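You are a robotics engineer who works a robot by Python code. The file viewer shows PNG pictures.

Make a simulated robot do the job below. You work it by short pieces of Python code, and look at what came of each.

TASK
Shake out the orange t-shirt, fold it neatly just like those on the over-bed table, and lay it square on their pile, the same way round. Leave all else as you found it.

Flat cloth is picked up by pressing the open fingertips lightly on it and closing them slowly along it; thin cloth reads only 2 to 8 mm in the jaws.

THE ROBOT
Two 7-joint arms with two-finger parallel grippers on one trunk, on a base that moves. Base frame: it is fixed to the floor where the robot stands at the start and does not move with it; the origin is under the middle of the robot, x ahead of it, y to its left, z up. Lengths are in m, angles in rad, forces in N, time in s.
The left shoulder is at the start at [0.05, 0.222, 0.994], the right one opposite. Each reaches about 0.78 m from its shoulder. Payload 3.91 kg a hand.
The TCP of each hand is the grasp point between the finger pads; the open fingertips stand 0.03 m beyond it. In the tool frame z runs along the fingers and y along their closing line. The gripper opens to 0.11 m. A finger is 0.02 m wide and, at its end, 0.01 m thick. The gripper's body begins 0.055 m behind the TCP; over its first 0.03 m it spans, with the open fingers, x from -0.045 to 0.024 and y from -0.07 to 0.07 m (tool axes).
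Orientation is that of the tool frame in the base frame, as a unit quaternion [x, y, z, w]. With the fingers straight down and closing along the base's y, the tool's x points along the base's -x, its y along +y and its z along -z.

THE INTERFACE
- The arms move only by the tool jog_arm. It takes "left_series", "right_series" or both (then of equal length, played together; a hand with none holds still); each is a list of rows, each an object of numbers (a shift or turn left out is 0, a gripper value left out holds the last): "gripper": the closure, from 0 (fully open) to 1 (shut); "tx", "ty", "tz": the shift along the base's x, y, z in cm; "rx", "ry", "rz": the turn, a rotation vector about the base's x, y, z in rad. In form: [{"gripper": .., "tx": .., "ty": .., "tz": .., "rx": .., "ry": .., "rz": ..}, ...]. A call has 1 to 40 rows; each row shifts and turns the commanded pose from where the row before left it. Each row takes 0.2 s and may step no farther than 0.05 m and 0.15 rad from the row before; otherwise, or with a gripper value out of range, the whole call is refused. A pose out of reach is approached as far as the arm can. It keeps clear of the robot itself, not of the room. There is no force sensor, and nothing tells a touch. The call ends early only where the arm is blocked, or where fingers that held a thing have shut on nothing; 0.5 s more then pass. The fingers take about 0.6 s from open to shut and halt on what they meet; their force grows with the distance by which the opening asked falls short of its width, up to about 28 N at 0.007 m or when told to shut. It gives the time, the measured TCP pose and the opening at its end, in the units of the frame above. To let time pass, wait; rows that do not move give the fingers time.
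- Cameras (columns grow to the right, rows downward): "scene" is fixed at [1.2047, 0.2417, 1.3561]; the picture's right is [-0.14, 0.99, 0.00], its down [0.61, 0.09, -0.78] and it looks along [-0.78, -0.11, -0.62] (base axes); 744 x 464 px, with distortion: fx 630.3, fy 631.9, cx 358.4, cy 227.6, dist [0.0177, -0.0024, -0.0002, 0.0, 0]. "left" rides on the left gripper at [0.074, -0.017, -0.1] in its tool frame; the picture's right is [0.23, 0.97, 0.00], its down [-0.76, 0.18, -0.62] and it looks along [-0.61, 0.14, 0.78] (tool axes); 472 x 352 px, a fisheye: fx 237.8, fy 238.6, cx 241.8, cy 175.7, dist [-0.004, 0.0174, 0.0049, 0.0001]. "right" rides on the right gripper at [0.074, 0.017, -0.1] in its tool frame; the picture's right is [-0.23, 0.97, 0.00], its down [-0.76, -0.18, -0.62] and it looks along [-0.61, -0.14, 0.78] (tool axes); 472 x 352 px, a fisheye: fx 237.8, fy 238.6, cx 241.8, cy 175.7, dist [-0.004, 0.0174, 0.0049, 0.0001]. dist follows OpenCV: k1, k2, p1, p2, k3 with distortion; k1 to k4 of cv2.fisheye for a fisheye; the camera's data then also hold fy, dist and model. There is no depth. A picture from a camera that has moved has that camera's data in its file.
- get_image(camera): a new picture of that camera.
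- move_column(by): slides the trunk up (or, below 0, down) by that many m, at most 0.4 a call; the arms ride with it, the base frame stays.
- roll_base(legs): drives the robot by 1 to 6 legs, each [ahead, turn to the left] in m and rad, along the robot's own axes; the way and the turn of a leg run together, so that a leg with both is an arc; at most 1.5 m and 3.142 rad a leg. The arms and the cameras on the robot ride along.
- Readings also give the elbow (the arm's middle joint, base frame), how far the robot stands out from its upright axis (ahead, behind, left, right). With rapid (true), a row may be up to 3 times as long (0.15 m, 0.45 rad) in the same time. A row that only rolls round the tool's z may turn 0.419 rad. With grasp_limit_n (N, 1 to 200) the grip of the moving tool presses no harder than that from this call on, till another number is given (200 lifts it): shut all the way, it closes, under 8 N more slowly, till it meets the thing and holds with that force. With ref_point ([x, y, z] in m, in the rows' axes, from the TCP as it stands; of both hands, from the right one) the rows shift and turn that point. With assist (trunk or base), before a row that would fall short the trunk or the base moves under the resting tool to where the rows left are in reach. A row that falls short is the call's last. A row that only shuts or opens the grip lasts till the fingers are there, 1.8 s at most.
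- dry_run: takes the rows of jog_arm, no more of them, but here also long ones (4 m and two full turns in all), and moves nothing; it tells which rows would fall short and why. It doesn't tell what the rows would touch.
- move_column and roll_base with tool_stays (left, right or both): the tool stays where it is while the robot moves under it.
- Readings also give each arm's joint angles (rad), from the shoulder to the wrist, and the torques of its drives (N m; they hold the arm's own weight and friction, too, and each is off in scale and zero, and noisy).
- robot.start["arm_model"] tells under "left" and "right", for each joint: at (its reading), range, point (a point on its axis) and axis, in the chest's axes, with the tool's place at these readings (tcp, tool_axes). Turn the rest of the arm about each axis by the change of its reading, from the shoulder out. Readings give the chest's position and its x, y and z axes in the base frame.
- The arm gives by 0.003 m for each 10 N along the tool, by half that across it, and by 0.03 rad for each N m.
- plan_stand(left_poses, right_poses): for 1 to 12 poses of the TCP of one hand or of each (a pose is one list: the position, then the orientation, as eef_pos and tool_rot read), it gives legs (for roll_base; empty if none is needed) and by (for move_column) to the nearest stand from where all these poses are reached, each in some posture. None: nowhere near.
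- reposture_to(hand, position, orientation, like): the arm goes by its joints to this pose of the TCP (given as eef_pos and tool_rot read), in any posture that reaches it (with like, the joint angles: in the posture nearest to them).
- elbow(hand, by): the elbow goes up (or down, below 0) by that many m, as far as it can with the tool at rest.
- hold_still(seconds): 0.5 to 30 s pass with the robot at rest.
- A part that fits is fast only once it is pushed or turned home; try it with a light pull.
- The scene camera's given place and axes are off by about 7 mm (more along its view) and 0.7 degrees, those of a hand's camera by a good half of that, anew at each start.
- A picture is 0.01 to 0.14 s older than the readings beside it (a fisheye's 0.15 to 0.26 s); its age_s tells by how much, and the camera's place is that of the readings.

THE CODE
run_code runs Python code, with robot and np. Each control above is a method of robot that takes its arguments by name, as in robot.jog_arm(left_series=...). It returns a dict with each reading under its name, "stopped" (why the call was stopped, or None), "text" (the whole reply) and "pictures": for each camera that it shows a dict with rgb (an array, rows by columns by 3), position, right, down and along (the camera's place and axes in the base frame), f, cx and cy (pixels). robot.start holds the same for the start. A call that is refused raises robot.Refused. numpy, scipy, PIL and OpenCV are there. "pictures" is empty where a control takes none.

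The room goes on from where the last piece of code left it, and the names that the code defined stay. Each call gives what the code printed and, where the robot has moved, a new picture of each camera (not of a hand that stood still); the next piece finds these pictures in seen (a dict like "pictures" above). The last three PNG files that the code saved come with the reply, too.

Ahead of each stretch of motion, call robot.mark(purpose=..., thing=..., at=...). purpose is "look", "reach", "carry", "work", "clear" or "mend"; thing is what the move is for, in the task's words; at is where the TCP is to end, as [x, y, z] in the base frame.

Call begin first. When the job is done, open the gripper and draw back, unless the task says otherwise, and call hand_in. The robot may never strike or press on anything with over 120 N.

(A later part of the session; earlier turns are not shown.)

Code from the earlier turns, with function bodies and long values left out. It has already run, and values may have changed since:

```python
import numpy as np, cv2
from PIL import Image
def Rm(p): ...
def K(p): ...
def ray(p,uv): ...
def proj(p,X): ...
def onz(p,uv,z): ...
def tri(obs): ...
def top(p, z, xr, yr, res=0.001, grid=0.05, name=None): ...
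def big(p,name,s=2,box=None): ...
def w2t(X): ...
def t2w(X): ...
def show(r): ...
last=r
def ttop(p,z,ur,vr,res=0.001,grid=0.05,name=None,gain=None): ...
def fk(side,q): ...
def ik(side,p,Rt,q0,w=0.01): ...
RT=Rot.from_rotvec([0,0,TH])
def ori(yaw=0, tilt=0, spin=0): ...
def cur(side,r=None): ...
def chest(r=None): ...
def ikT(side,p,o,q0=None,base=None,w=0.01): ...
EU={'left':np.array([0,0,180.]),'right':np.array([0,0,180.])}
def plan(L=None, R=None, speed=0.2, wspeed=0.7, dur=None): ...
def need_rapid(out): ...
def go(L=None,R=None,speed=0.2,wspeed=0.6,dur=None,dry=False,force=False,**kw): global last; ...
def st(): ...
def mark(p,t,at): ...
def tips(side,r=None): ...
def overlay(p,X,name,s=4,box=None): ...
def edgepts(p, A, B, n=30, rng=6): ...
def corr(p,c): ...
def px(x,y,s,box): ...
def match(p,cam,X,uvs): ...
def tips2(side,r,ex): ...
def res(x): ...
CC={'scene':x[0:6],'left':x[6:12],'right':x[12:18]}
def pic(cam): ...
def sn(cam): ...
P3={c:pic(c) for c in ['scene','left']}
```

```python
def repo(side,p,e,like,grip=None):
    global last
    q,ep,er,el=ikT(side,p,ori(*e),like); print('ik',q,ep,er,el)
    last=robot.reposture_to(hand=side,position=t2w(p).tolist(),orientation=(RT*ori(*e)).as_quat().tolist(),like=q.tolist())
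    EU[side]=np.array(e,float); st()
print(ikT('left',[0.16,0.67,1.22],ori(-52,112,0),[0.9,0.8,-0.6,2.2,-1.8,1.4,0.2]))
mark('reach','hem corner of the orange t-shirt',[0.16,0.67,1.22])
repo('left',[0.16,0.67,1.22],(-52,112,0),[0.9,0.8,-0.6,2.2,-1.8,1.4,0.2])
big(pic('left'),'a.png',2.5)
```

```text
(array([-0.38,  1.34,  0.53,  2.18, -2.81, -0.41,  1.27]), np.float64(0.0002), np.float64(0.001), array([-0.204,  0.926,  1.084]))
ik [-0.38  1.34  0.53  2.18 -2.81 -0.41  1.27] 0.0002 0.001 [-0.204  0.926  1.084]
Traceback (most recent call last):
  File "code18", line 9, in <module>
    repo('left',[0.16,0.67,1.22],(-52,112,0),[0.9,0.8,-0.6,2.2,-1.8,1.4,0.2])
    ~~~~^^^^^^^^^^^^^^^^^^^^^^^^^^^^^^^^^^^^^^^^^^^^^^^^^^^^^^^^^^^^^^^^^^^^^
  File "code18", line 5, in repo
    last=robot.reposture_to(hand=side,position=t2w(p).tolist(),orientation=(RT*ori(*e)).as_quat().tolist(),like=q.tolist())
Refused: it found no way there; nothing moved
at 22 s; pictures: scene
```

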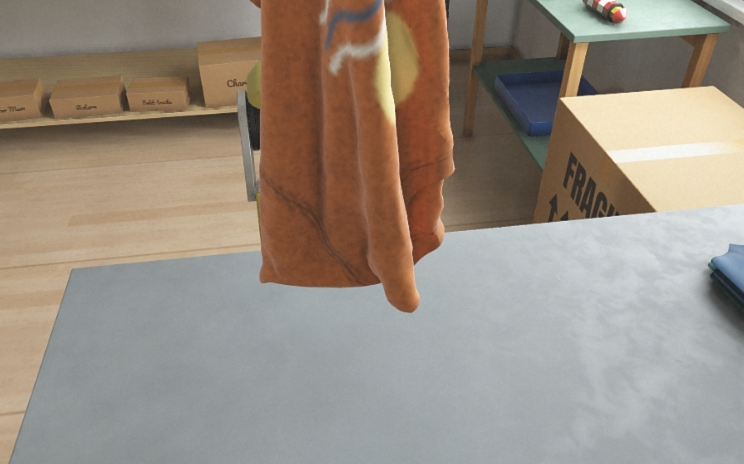

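```python
def jpath(side,q1,q0=None):
    q0=np.array(last[side+'_joint angles']) if q0 is None else q0
    c,A=chest(); P=np.array([w2t(c+A@fk(side,q0+(q1-q0)*s)[0]) for s in np.linspace(0,1,21)])
    a,b=P[0],P[-1]; t=np.clip((P-a)@(b-a)/((b-a)@(b-a)),0,1); dev=np.linalg.norm(P-a-t[:,None]*(b-a),axis=1).max()
    return round(dev,3),round(min(a[2],b[2])-P[:,2].min(),3),P.min(0).round(2),P.max(0).round(2)
rng=np.random.default_rng(0)
for p,e in (([0.16,0.67,1.22],(-52,112,0)),([0.22,0.68,1.25],(-52,100,0)),([0.2,0.68,1.2],(-52,90,0)),([0.25,0.72,1.25],(-60,105,0))):
    sols=[]
    for i in range(25):
        q0=np.array([rng.uniform(-0.5,2),rng.uniform(0.3,2),rng.uniform(-1.5,1),2,rng.uniform(-2.5,2.5),rng.uniform(-1,1),rng.uniform(-2,2)])
        q,ep,er,el=ikT('left',p,ori(*e),q0)
        if ep<0.001 and er<0.005: sols.append((jpath('left',q),q,el))
    sols.sort(key=lambda s:s[0][0]); print(p,e)
    for s in sols[:7]: print('  ',s[0][0],s[0][1],s[0][2],s[1],s[2])
```

```text
[0.16, 0.67, 1.22] (-52, 112, 0)
   0.049 0.024 [0.09 0.67 1.14] [ 0.19  0.72  0.4   2.18  2.04 -0.72  2.5 ] [-0.139  0.837  0.934]
   0.061 0.022 [0.09 0.65 1.14] [-0.06  1.11  0.37  2.18  2.74 -0.42  1.92] [-0.187  0.904  1.017]
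   0.063 0.022 [0.09 0.64 1.14] [-0.08  1.13  0.37  2.18  2.81 -0.41  1.86] [-0.189  0.907  1.023]
   0.063 0.022 [0.09 0.64 1.14] [-0.08  1.13  0.37  2.18  2.81 -0.41  1.86] [-0.189  0.907  1.023]
   0.124 0.018 [0.09 0.67 1.14] [ 0.47  1.79 -0.57  2.18  1.07  0.69 -2.49] [-0.207  0.927  1.199]
   0.124 0.023 [0.09 0.67 1.14] [-0.53  1.38  0.64  2.18  0.47  0.43 -1.99] [-0.206  0.929  1.098]
   0.134 0.018 [0.09 0.67 1.14] [-0.34  1.32  0.5   2.18  0.26  0.41 -1.82] [-0.203  0.925  1.077]
[0.22, 0.68, 1.25] (-52, 100, 0)
   0.019 0.003 [0.09 0.68 1.16] [ 0.74  1.41 -0.4   1.93  2.81 -0.48  2.03] [-0.147  0.926  1.115]
   0.019 0.003 [0.09 0.68 1.16] [ 0.74  1.41 -0.4   1.93  2.81 -0.48  2.03] [-0.146  0.926  1.115]
   0.019 0.003 [0.09 0.68 1.16] [ 0.74  1.41 -0.4   1.93  2.81 -0.48  2.03] [-0.147  0.926  1.115]
   0.021 0.004 [0.09 0.68 1.16] [ 0.64  1.36 -0.27  1.93  2.68 -0.5   2.14] [-0.141  0.924  1.101]
   0.021 0.004 [0.09 0.68 1.16] [ 0.65  1.36 -0.29  1.93  2.7  -0.5   2.12] [-0.142  0.924  1.103]
   0.026 0.004 [0.09 0.68 1.16] [ 0.56  1.23 -0.1   1.93  2.42 -0.57  2.34] [-0.128  0.914  1.07 ]
   0.028 0.004 [0.09 0.68 1.16] [ 0.55  1.2  -0.07  1.93  2.35 -0.6   2.39] [-0.124  0.911  1.062]
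[0.2, 0.68, 1.2] (-52, 90, 0)
   0.035 0.014 [0.09 0.68 1.15] [ 0.13  1.46  0.14  2.01  2.63 -0.54  2.17] [-0.174  0.93   1.116]
   0.054 0.01 [0.09 0.68 1.15] [ 0.71  0.3   0.53  2.01  1.44 -1.67  2.75] [-0.002  0.73   0.942]
   0.137 0.005 [0.09 0.68 1.16] [-0.37  1.55  0.58  2.01 -0.3   0.5  -1.15] [-0.181  0.932  1.142]
   0.143 0.005 [0.09 0.68 1.16] [ 0.21  1.74 -0.13  2.01  0.18  0.49 -1.56] [-0.188  0.928  1.195]
   0.144 0.005 [0.09 0.68 1.16] [-0.26  1.55  0.47  2.01 -0.31  0.51 -1.15] [-0.18   0.932  1.141]
   0.145 0.005 [0.09 0.68 1.16] [ 0.22  1.73 -0.13  2.01  0.14  0.49 -1.53] [-0.188  0.929  1.191]
   0.158 0.004 [0.09 0.68 1.16] [ 0.02  1.52  0.21  2.01 -0.38  0.52 -1.09] [-0.178  0.932  1.133]
[0.25, 0.72, 1.25] (-60, 105, 0)
   0.018 0.0 [0.09 0.72 1.16] [ 0.8   1.19 -0.36  1.6   2.79 -0.83  1.97] [-0.1    0.907  1.075]
   0.019 0.0 [0.09 0.72 1.16] [ 0.77  1.16 -0.3   1.6   2.73 -0.84  2.01] [-0.097  0.904  1.068]
   0.059 0.0 [0.09 0.72 1.16] [ 0.77  0.59  0.29  1.6   1.93 -1.27  2.47] [-0.015  0.805  0.982]
   0.059 0.0 [0.09 0.72 1.16] [ 0.76  0.6   0.28  1.6   1.94 -1.26  2.46] [-0.017  0.807  0.983]
   0.092 0.003 [0.09 0.72 1.16] [-0.64  1.86  0.62  1.6   0.61  0.9  -1.85] [-0.128  0.916  1.211]
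   0.092 0.004 [0.09 0.72 1.16] [-0.52  1.93  0.42  1.6   0.74  0.95 -1.94] [-0.127  0.91   1.232]
   0.199 0.0 [0.09 0.72 1.16] [ 0.96  1.29 -0.62  1.6  -0.14  0.8  -1.32] [-0.111  0.916  1.103]
at 22 s; pictures: none, as the robot has not moved
```

```python
p,e=[0.19,0.68,1.2],(-52,103,0)
q,ep,er,el=ikT('left',p,ori(*e),[0.1,1.55,0.0,2.05,0.2,0.45,-1.6]); print(q,ep,er,el,jpath('left',q))
mark('reach','hem corner of the orange t-shirt',p)
repo('left',p,e,q)
big(pic('left'),'a.png',2.5)
```

```text
[-0.17  1.4   0.33  2.06 -0.01  0.45 -1.54] 0.0 0.0 [-0.187  0.928  1.096] (np.float64(0.136), np.float64(0.01), array([0.09, 0.68, 1.15]), array([0.27, 0.79, 1.24]))
ik [-0.17  1.4   0.33  2.06 -0.01  0.45 -1.54] 0.0 0.0 [-0.187  0.929  1.097]
Traceback (most recent call last):
  File "code20", line 5, in <module>
    repo('left',p,e,q)
    ~~~~^^^^^^^^^^^^^^
  File "code18", line 5, in repo
    last=robot.reposture_to(hand=side,position=t2w(p).tolist(),orientation=(RT*ori(*e)).as_quat().tolist(),like=q.tolist())
Refused: it found no way there; nothing moved
at 23 s; pictures: scene
```

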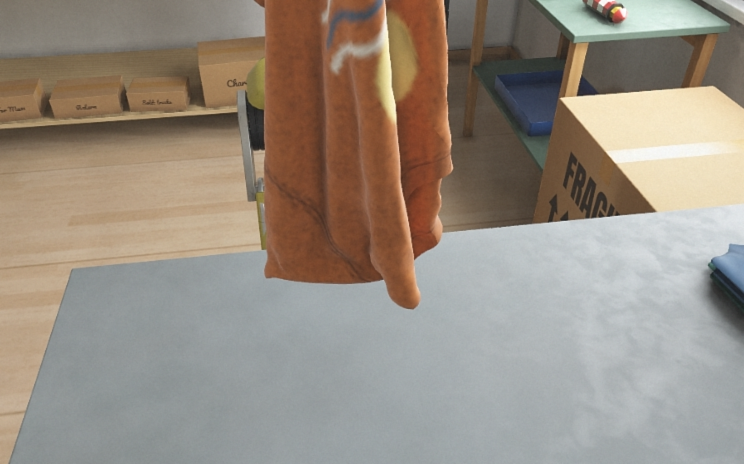

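```python
for e in [(-52,103,0),(-52,103,360),(-52,103,270),(-52,103,180),(-52,103,90)]:
    print(e); go(L=[([0.19,0.68,1.2],e)],wspeed=0.7,dry=True)
    q=np.array(last['left_joint angles']); p0=cur('left')[0]
    for s in np.linspace(0,1,21)[1:]:
        q,ep,er,el=ikT('left',p0+(np.array([0.19,0.68,1.2])-p0)*s,ori(*(EU['left']+(np.array(e)-EU['left'])*s)),q)
    print(q,ep,er)
```

```text
(-52, 103, 0)
rows 30 max step 0.6 0.19 left hand would fall short: row 25, 26, 27, 28, 29, 30 (row 25: joint 7 at its end (1 is at the shoulder); short by 0.003 m and 0.122 rad; another posture of the arm reaches the last pose; with assist the robot looks for a place from which the rows are in reach)
[-0.54  1.49  0.63  2.06  0.27  0.47 -1.78] 0.0001 0.001
(-52, 103, 360)
rows 24 max step 0.7 0.18 every row is in reach
[ 0.3   0.72  0.36  2.06  1.93 -0.91  2.55] 0.0 0.0
(-52, 103, 270)
rows 16 max step 1.0 0.18 every row is in reach
[ 0.3   0.74  0.35  2.06  1.94 -0.9   0.97] 0.0 0.0
(-52, 103, 180)
rows 15 max step 1.1 0.18 every row is in reach
[ 0.29  0.75  0.35  2.06  1.95 -0.88 -0.6 ] 0.0 0.0
(-52, 103, 90)
rows 21 max step 0.8 0.18 every row is in reach
[ 0.29  0.74  0.35  2.06  1.95 -0.89 -2.17] 0.0 0.0
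at 23 s; pictures: scene
```

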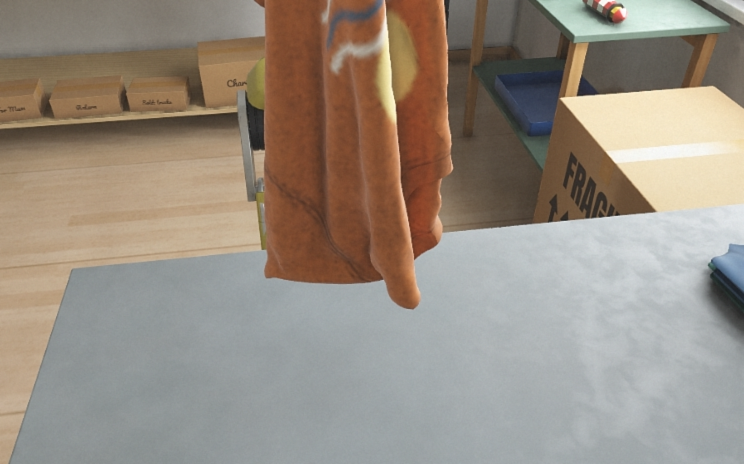

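```python
mark('reach','hem corner of the orange t-shirt',[0.19,0.68,1.2])
for p,e,q0 in [([0.19,0.68,1.2],(-48,100,90),[0.1,1.5,0.0,2.05,0.0,0.45,0.0]),([0.2,0.70,1.2],(-48,100,90),[0.4,1.8,-0.4,2.05,0.8,0.6,-0.8]),([0.22,0.72,1.22],(-52,100,70),[0.0,1.7,0.0,1.8,0.5,0.6,-0.8])]:
    q,ep,er,el=ikT('left',p,ori(*e),q0); print(q,ep,er,el,jpath('left',q))
    try:
        repo('left',p,e,q); break
    except robot.Refused as ex: print(ex)
big(pic('left'),'a.png',2.5)
```

```text
[-0.25  1.38  0.45  2.11 -0.25  0.37  0.27] 0.0001 0.0 [-0.192  0.928  1.094] (np.float64(0.137), np.float64(0.01), array([0.09, 0.68, 1.15]), array([0.27, 0.8 , 1.25]))
ik [-0.25  1.38  0.45  2.11 -0.25  0.37  0.27] 0.0 0.0 [-0.192  0.928  1.094]
it found no way there; nothing moved
[ 0.27  1.81 -0.35  2.03  0.81  0.57 -0.63] 0.0 0.0 [-0.197  0.925  1.212] (np.float64(0.107), np.float64(0.013), array([0.09, 0.7 , 1.15]), array([0.26, 0.79, 1.21]))
ik [ 0.27  1.81 -0.35  2.03  0.81  0.58 -0.63] 0.0 0.0 [-0.197  0.925  1.212]
it found no way there; nothing moved
[-0.01  1.76 -0.    1.85  0.54  0.67 -0.67] 0.0 0.0 [-0.177  0.926  1.2  ] (np.float64(0.105), np.float64(0.006), array([0.09, 0.72, 1.16]), array([0.29, 0.8 , 1.24]))
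ik [-0.01  1.76  0.    1.84  0.54  0.67 -0.67] 0.0 0.0 [-0.177  0.927  1.2  ]
it found no way there; nothing moved
at 23 s; pictures: scene, a.png
```

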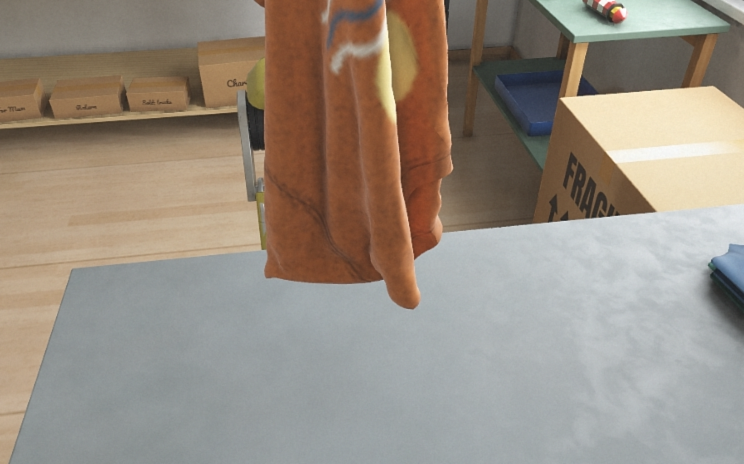

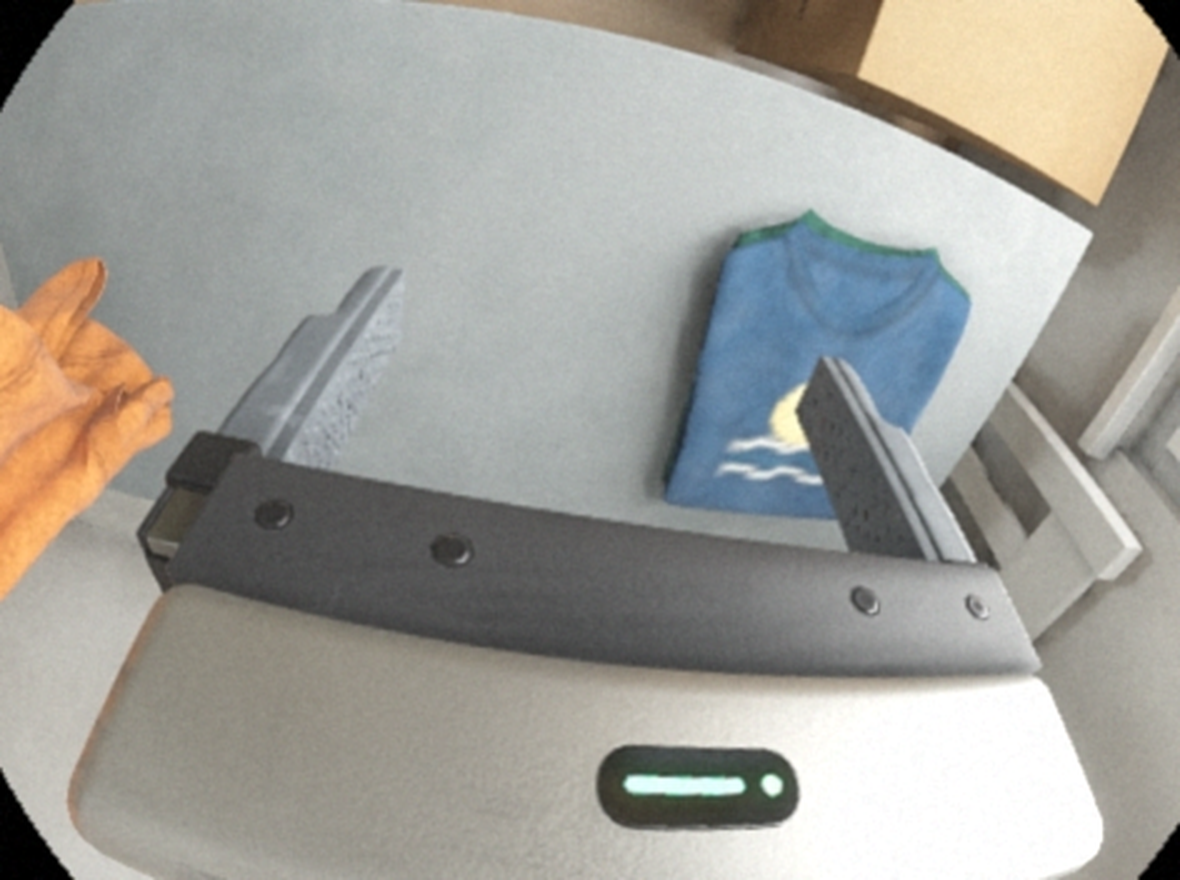

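```python
mark('reach','hem corner of the orange t-shirt',[0.17,0.68,1.24])
go(L=[([0.17,0.68,1.24],(-48,100,90))],wspeed=1.0)
def upright(p,name,yaw,pitch=0,fov=100,size=(800,1100),f=None):
    # virtual upright pinhole view along table-frame heading yaw
    f=f or size[1]/2/np.tan(np.radians(fov/2))
    a=np.array([np.cos(np.radians(pitch))*np.cos(np.radians(yaw)),np.cos(np.radians(pitch))*np.sin(np.radians(yaw)),np.sin(np.radians(pitch))])
    a=RT.apply(a); r=np.cross(a,[0,0,1.]); r/=np.linalg.norm(r); d=np.cross(a,r)
    q=dict(position=p['position'],right=r,down=d,along=a,f=f,fy=f,cx=size[0]/2,cy=size[1]/2,dist=np.zeros(5),model='radial')
    X,Y=np.meshgrid(np.arange(size[0]),np.arange(size[1]))
    D=a+(X.ravel()[:,None]-q['cx'])/f*r+(Y.ravel()[:,None]-q['cy'])/f*d
    uv=proj(p,p['position']+D).astype(np.float32)
    q['rgb']=cv2.remap(np.ascontiguousarray(p['rgb']),uv[:,0].reshape(X.shape),uv[:,1].reshape(X.shape),cv2.INTER_CUBIC)
    Image.fromarray(q['rgb']).save(name); return q
P4={c:pic(c) for c in ['scene','left']}
V4=upright(P4['left'],'a.png',-68,0,100,(700,1200))
```

```text
t 26.1 stopped None | L [0.1698 0.6798 1.2402] 0.11 | R [0.2004 0.359  1.592 ] 0.0048 | chest [-0.25   0.412  1.144] hd -0.4
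  qL [0.279, 0.948, 0.387, 2.159, 1.894, -0.771, -1.932] qR [2.494, 0.408, -1.295, 1.25, -1.854, 1.023, 0.723] oerr [np.float64(0.2), np.float64(0.7)]
at 26 s; pictures: scene, left, a.png
```

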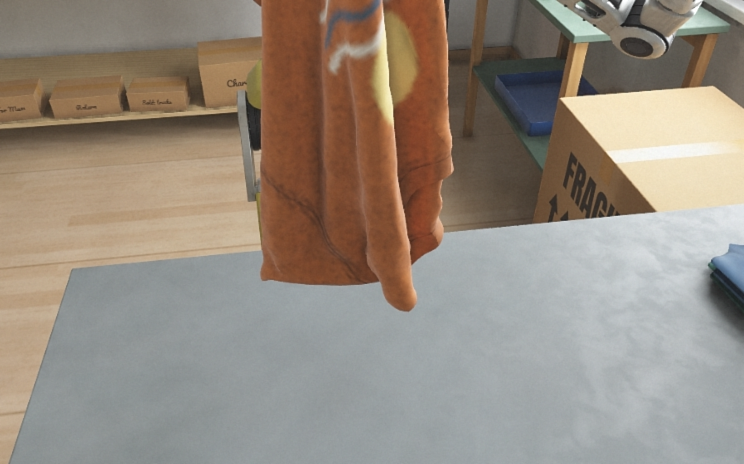

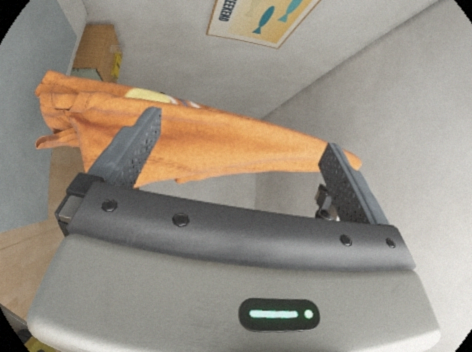

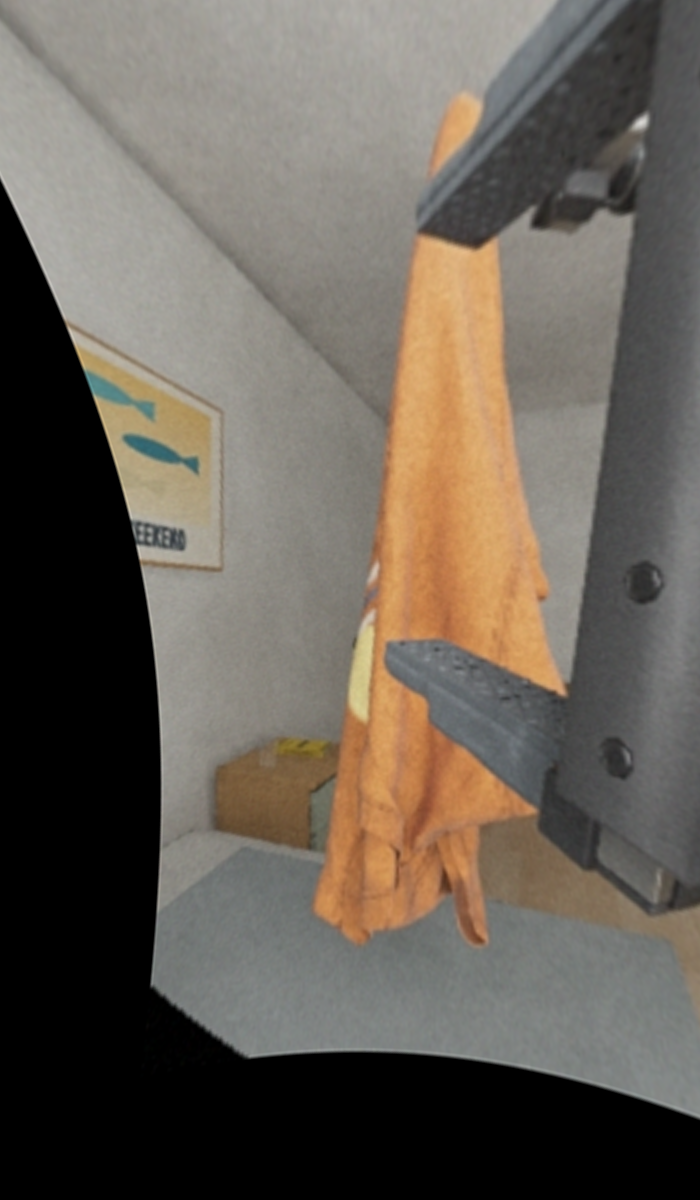

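```python
def pic(cam):
    global last
    r=robot.get_image(camera=cam); return corr(r['pictures'][cam],CC[cam])
X,e=tri([(V4,(546,600)),(P4['scene'],(257,4))]); print('corner',w2t(X),e)
mark('work','orange t-shirt: turn its free hem corner to the left hand',[0.28,0.40,1.55])
go(R=[([0.28,0.40,1.55],(5,92,-80))],dur=[3.0])
last=robot.hold_still(seconds=1.0)
P5={c:pic(c) for c in ['scene','left']}
V5=upright(P5['left'],'a.png',-62,0,100,(700,1200))
```

```text
corner [0.17033019 0.30067826 1.18280598] [array([-8.2, 22.4]), array([ -3. , -27.2])]
t 30.5 stopped None | L [0.1699 0.6795 1.2401] 0.11 | R [0.2792 0.401  1.5498] 0.0048 | chest [-0.25   0.412  1.145] hd -0.4
  qL [0.279, 0.948, 0.387, 2.159, 1.895, -0.775, -1.932] qR [2.381, 0.105, -1.316, 1.021, -2.278, 1.213, 2.307] oerr [np.float64(0.2), np.float64(0.4)]
at 33 s; pictures: scene, right, a.png
```

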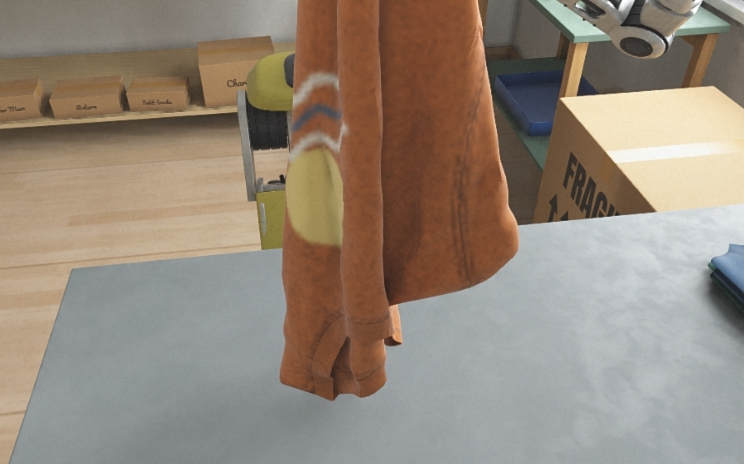

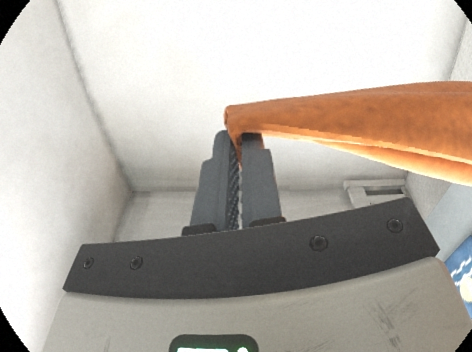

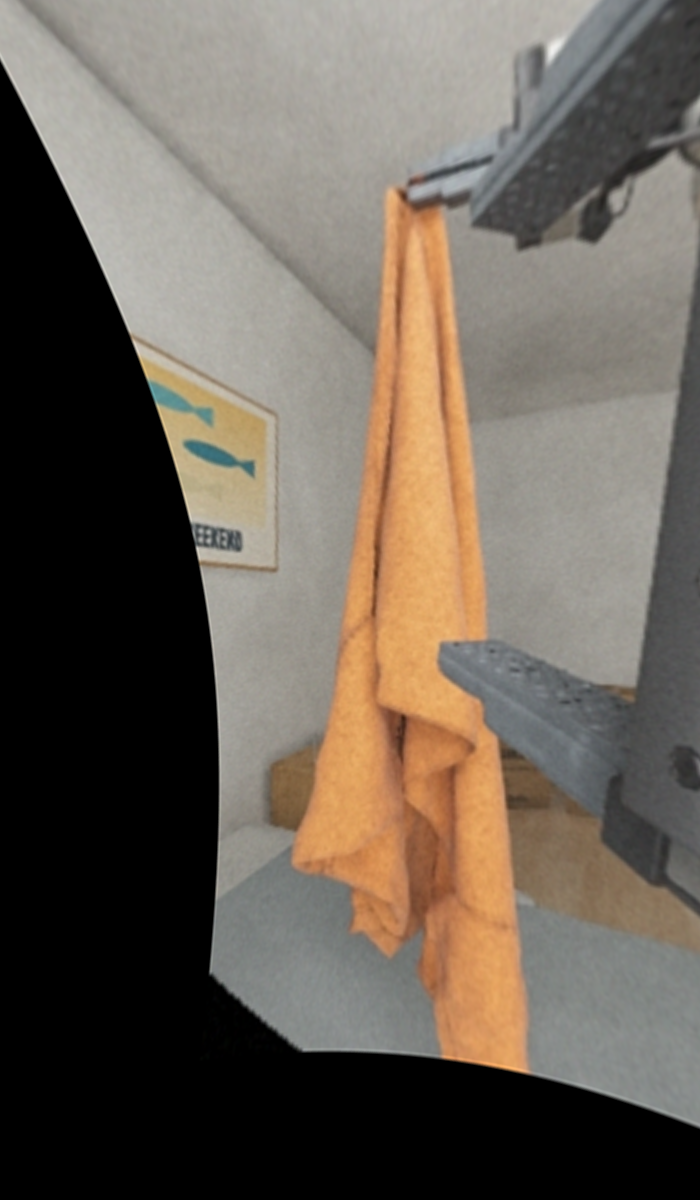

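```python
P6={c:pic(c) for c in ['left','scene']}
V6=upright(P6['left'],'a.png',-66,-8,60,(800,1200))
big(P6['left'],'b.png',5,(0,60,260,220))
big(P6['scene'],'c.png',2.5,(240,0,560,420))
```

```text
at 34 s; pictures: a.png, b.png, c.png
```

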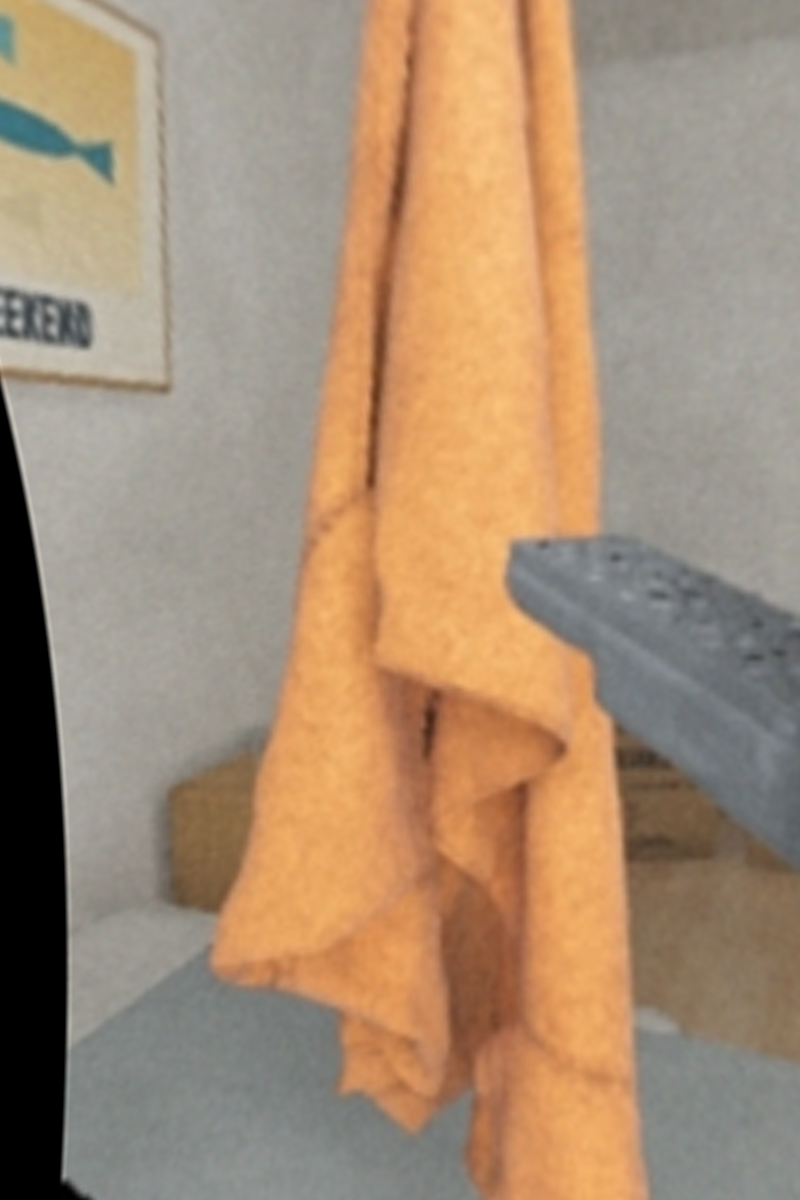

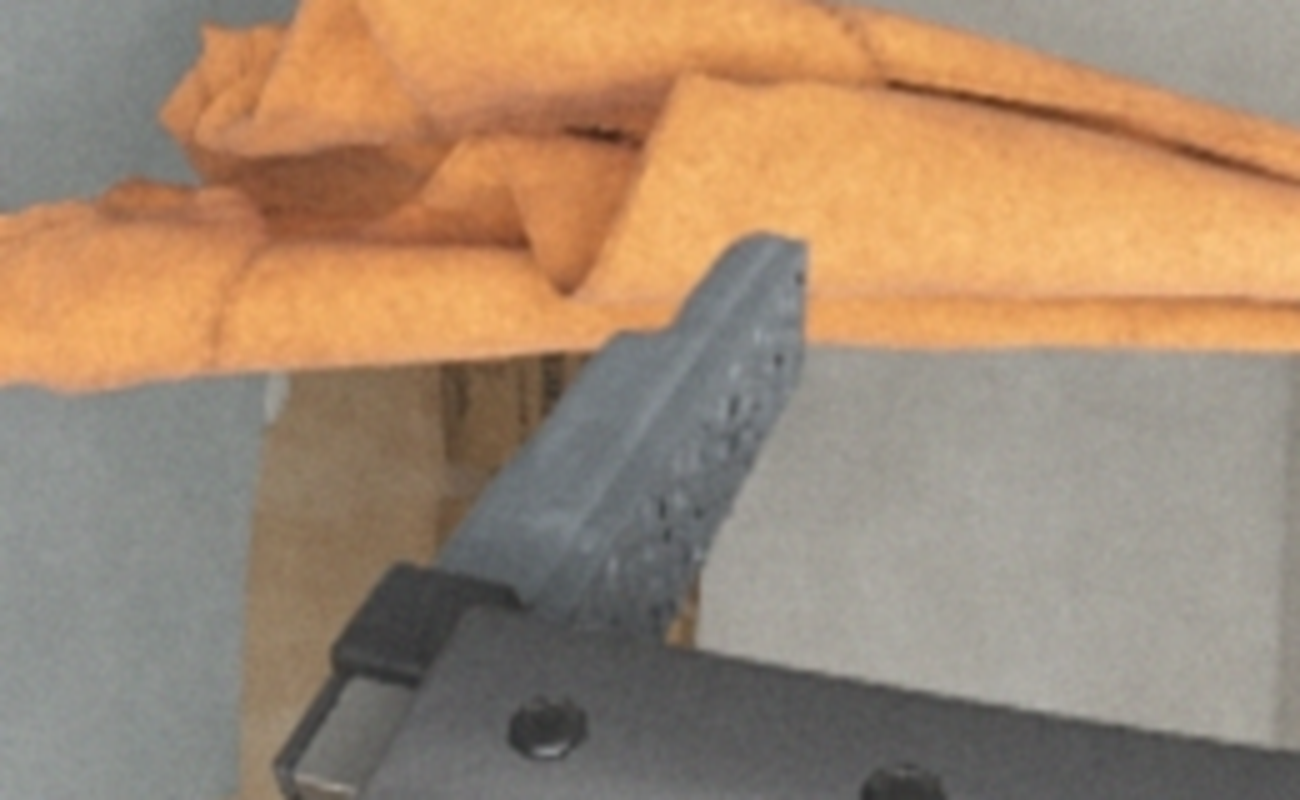

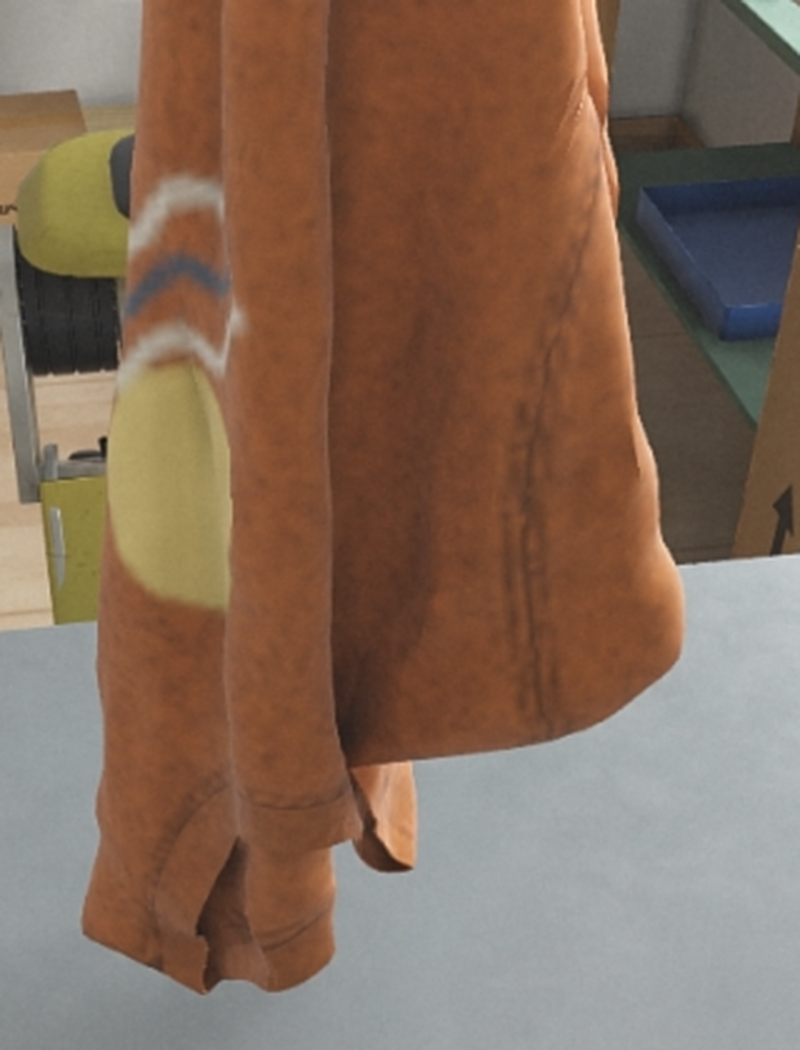

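```python
def epi(pa,uv,pb,ds):
    d=ray(pa,[uv])[0]
    for t in ds:
        X=pa['position']+d*t; print(round(t,3),w2t(X).round(3),proj(pb,X)[0].round(1))
epi(V6,(376,662),P6['scene'],np.arange(0.24,0.42,0.02)); print()
epi(V6,(567,745),P6['scene'],np.arange(0.24,0.42,0.02)); print()
epi(V6,(212,970),P6['scene'],np.arange(0.34,0.5,0.02)); print()
epi(V6,(372,485),P6['scene'],np.arange(0.3,0.42,0.02))
big(P6['scene'],'c.png',7,(440,0,540,140))
```

```text
0.24 [0.257 0.588 1.156] [606.5  22.6]
0.26 [0.266 0.57  1.152] [589.7  32.5]
0.28 [0.274 0.552 1.148] [572.6  42.6]
0.3 [0.283 0.535 1.144] [555.  53.]
0.32 [0.291 0.517 1.14 ] [537.1  63.6]
0.34 [0.299 0.499 1.136] [518.7  74.5]
0.36 [0.308 0.482 1.132] [499.9  85.6]
0.38 [0.316 0.464 1.128] [480.6  96.9]
0.4 [0.325 0.446 1.125] [460.9 108.6]

0.24 [0.215 0.577 1.139] [568.7  25.5]
0.26 [0.22  0.558 1.133] [550.   34.9]
0.28 [0.225 0.54  1.128] [531.1  44.3]
0.3 [0.229 0.521 1.122] [512.1  53.8]
0.32 [0.234 0.502 1.117] [492.9  63.4]
0.34 [0.239 0.484 1.111] [473.6  73. ]
0.36 [0.244 0.465 1.106] [454.1  82.7]
0.38 [0.249 0.447 1.101] [434.5  92.5]
0.4 [0.254 0.428 1.095] [414.6 102.4]

0.34 [0.33  0.552 1.048] [575.4 182.1]
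0.36 [0.34  0.538 1.039] [561.7 199.5]
0.38 [0.35  0.523 1.03 ] [547.9 217.1]
0.4 [0.36  0.509 1.021] [533.9 235. ]
0.42 [0.37  0.494 1.012] [519.7 253.2]
0.44 [0.381 0.479 1.003] [505.3 271.6]
0.46 [0.391 0.465 0.994] [490.7 290.3]
0.48 [0.401 0.45  0.984] [475.9 309.3]

0.3 [0.286 0.53  1.195] [563.5  -9.2]
0.32 [0.295 0.512 1.194] [544.9  -3.1]
0.34 [0.303 0.494 1.194] [525.5   3.3]
0.36 [0.312 0.476 1.193] [505.5   9.9]
0.38 [0.32  0.458 1.192] [484.7  16.7]
0.4 [0.329 0.44  1.192] [463.1  23.8]
at 34 s; pictures: c.png
```

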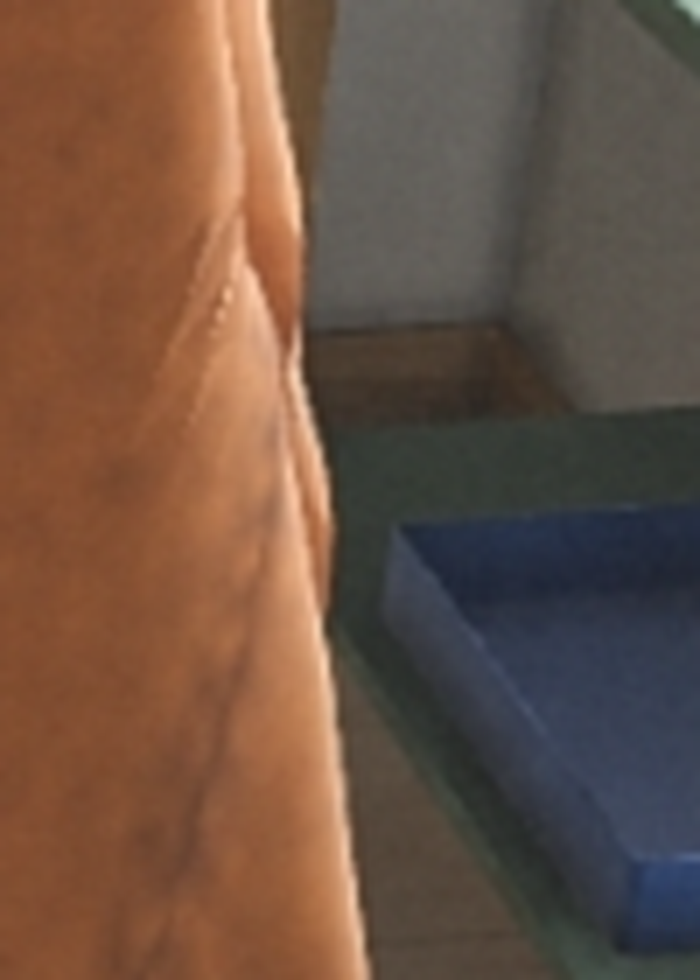

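```python
mark('reach','hem corner of the orange t-shirt',[0.29,0.475,1.135])
go(L=[([0.27,0.56,1.075],(-85,135,90),0.45)],dur=[2.2])
P7={c:pic(c) for c in ['left','scene']}
V7=upright(P7['left'],'a.png',-105,22,80,(900,1000))
```

```text
t 36.8 stopped None | L [0.2693 0.5604 1.0751] 0.0622 | R [0.2792 0.4004 1.5502] 0.0048 | chest [-0.25   0.412  1.144] hd -0.4
  qL [0.564, 0.021, 0.19, 1.211, 2.274, -1.499, -2.932] qR [2.382, 0.105, -1.316, 1.018, -2.276, 1.213, 2.304] oerr [np.float64(0.2), np.float64(0.5)]
at 37 s; pictures: scene, left, a.png
```

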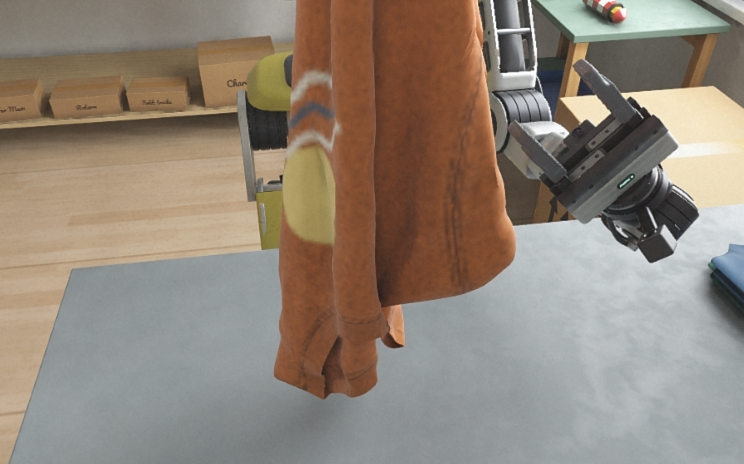

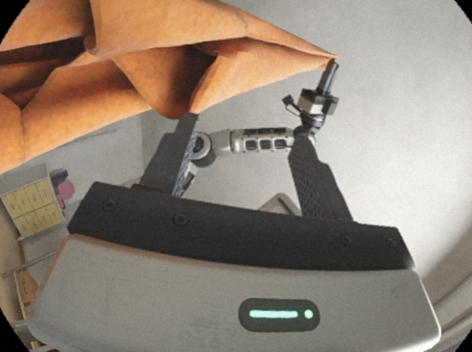

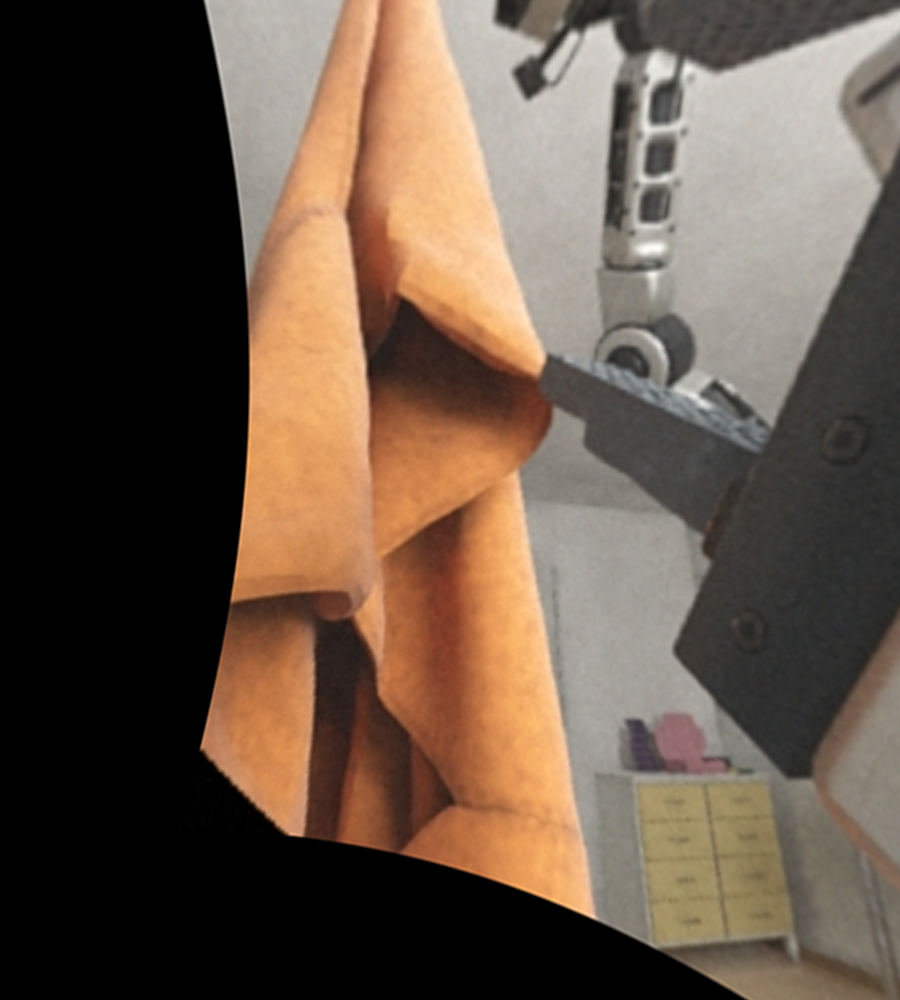

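```python
for a,b in [((376,662),(397,292)),((567,745),(548,395)),((372,485),(347,210)),((530,1030),(452,805))]:
    X,e=tri([(V6,a),(V7,b)]); print(w2t(X).round(3),e)
P8={c:pic(c) for c in ['left','scene']}
V8=upright(P8['left'],'a.png',-105,35,40,(1000,900))
for i in range(4):
    robot.hold_still(seconds=0.5) if False else None
    p=pic('scene'); m=(p['rgb'][...,0].astype(int)-p['rgb'][...,2]>45)[300:420,250:450]; ys,xs=np.nonzero(m); print(xs.mean().round(1),ys.mean().round(1))
```

```text
[0.313 0.468 1.129] [array([3.2, 1.7]), array([-3. , -2.8])]
[0.25  0.453 1.104] [array([-7.2, -6.2]), array([6.8, 5.8])]
[0.33  0.438 1.192] [array([0.4, 0.2]), array([-0.3, -0.3])]
[0.274 0.406 0.966] [array([-3.7, -6.4]), array([5.9, 6.8])]
85.1 41.8
85.1 41.7
85.1 41.8
85.1 41.7
at 37 s; pictures: a.png
```

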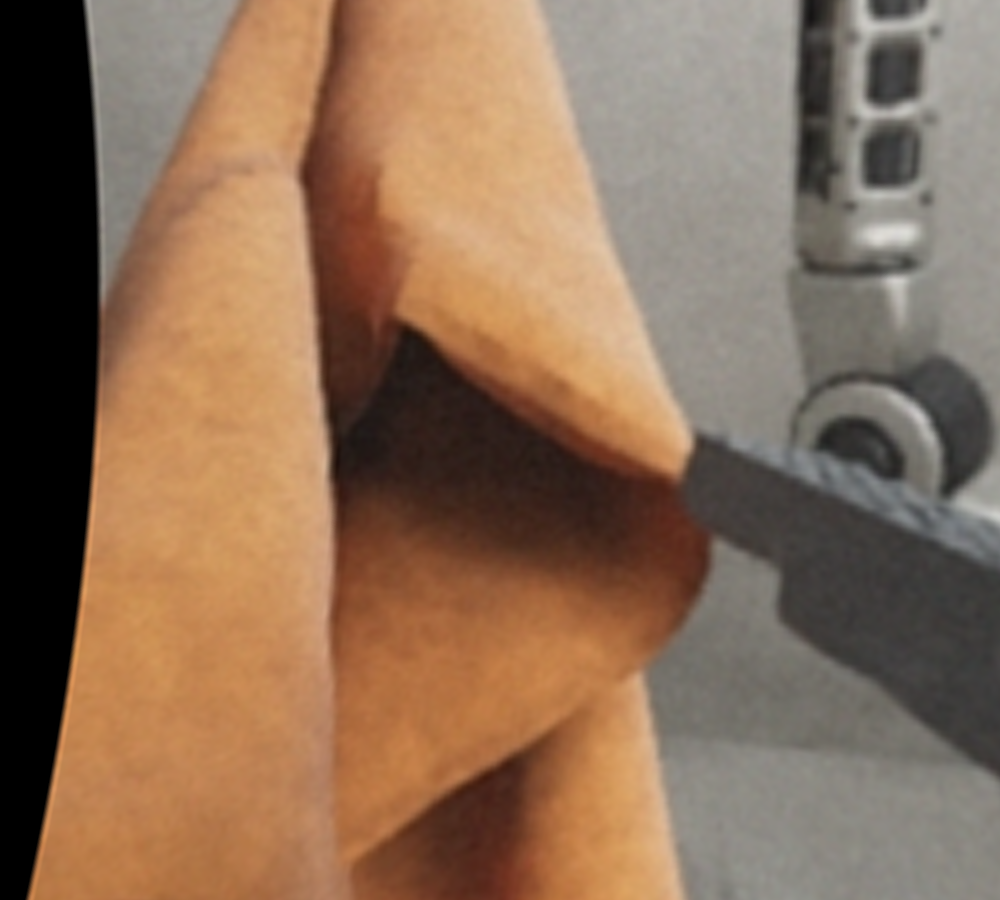

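```python
mark('reach','side edge by the hem corner of the orange t-shirt',[0.289,0.483,1.135])
ok=go(L=[([0.286,0.517,1.098],(-85,138,100),0.52),([0.289,0.483,1.135],(-85,138,103),0.52)],dur=[0.7,0.7])
P9={c:pic(c) for c in ['left','scene']}
big(P9['left'],'a.png',2.5)
```

```text
t 39.0 stopped None | L [0.2901 0.4827 1.1354] 0.0524 | R [0.2793 0.4005 1.5501] 0.0048 | chest [-0.25   0.412  1.144] hd -0.4
  qL [0.668, -0.115, 0.091, 1.229, 2.215, -1.311, -2.73] qR [2.382, 0.105, -1.316, 1.018, -2.276, 1.213, 2.304] oerr [np.float64(0.5), np.float64(0.4)]
at 39 s; pictures: scene, left, a.png
```

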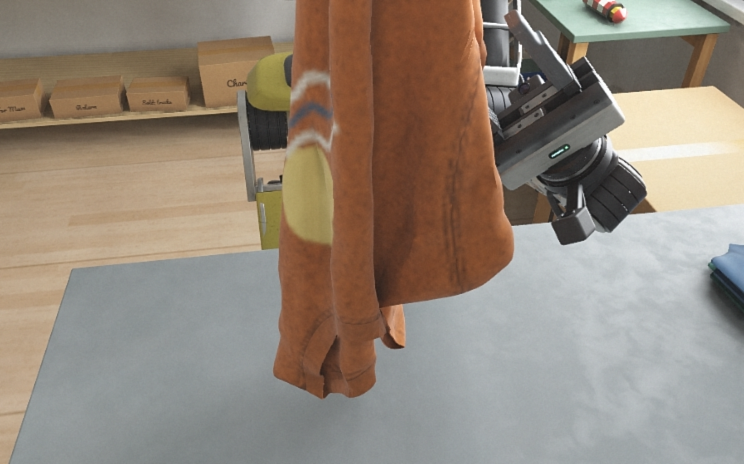

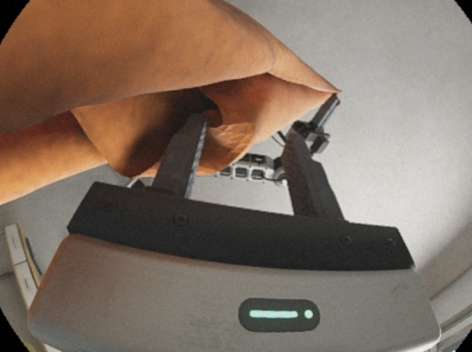

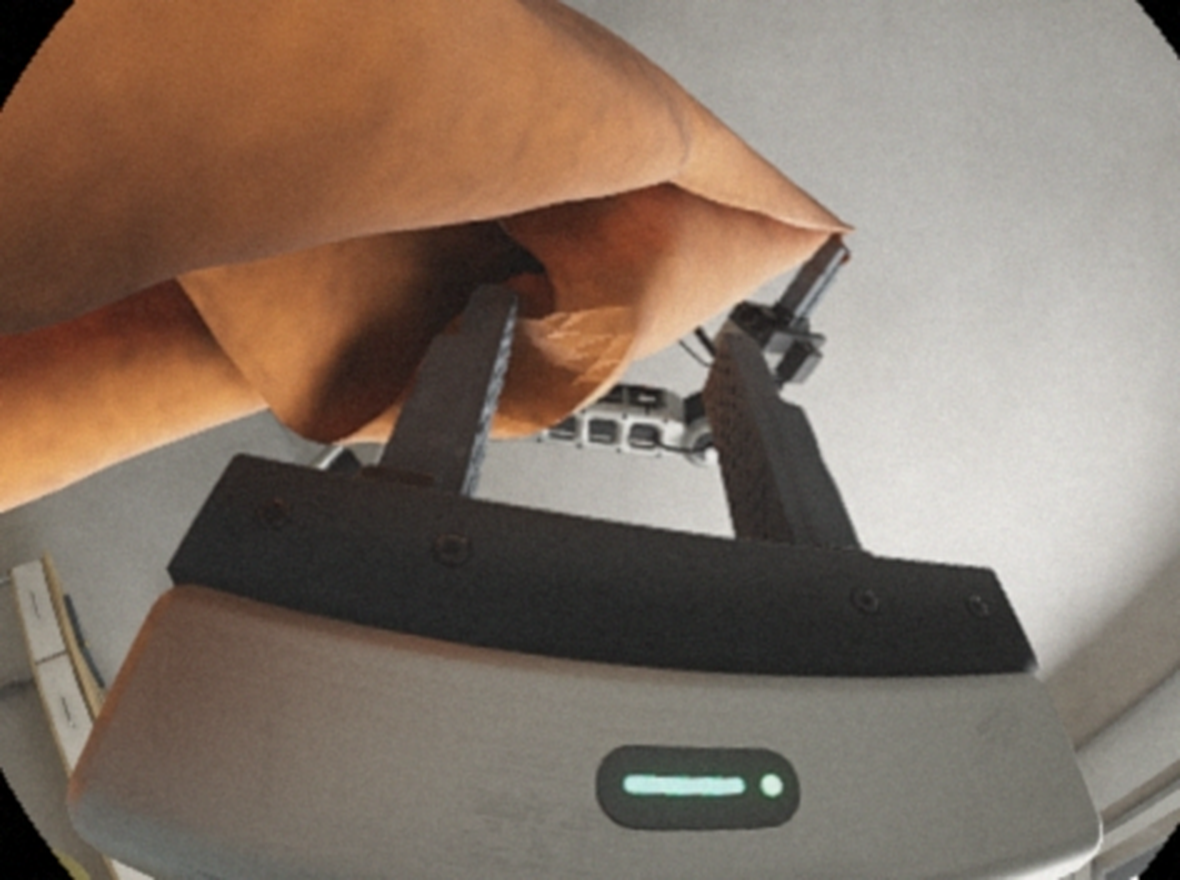

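```python
def bright(p,g=0.55):
    q=dict(p); q['rgb']=(255*(p['rgb']/255.)**g).astype(np.uint8); return q
big(bright(P9['left']),'a.png',6,(110,60,320,210))
V9=upright(bright(P9['left']),'b.png',-125,40,70,(1000,900))
```

```text
at 39 s; pictures: a.png, b.png
```

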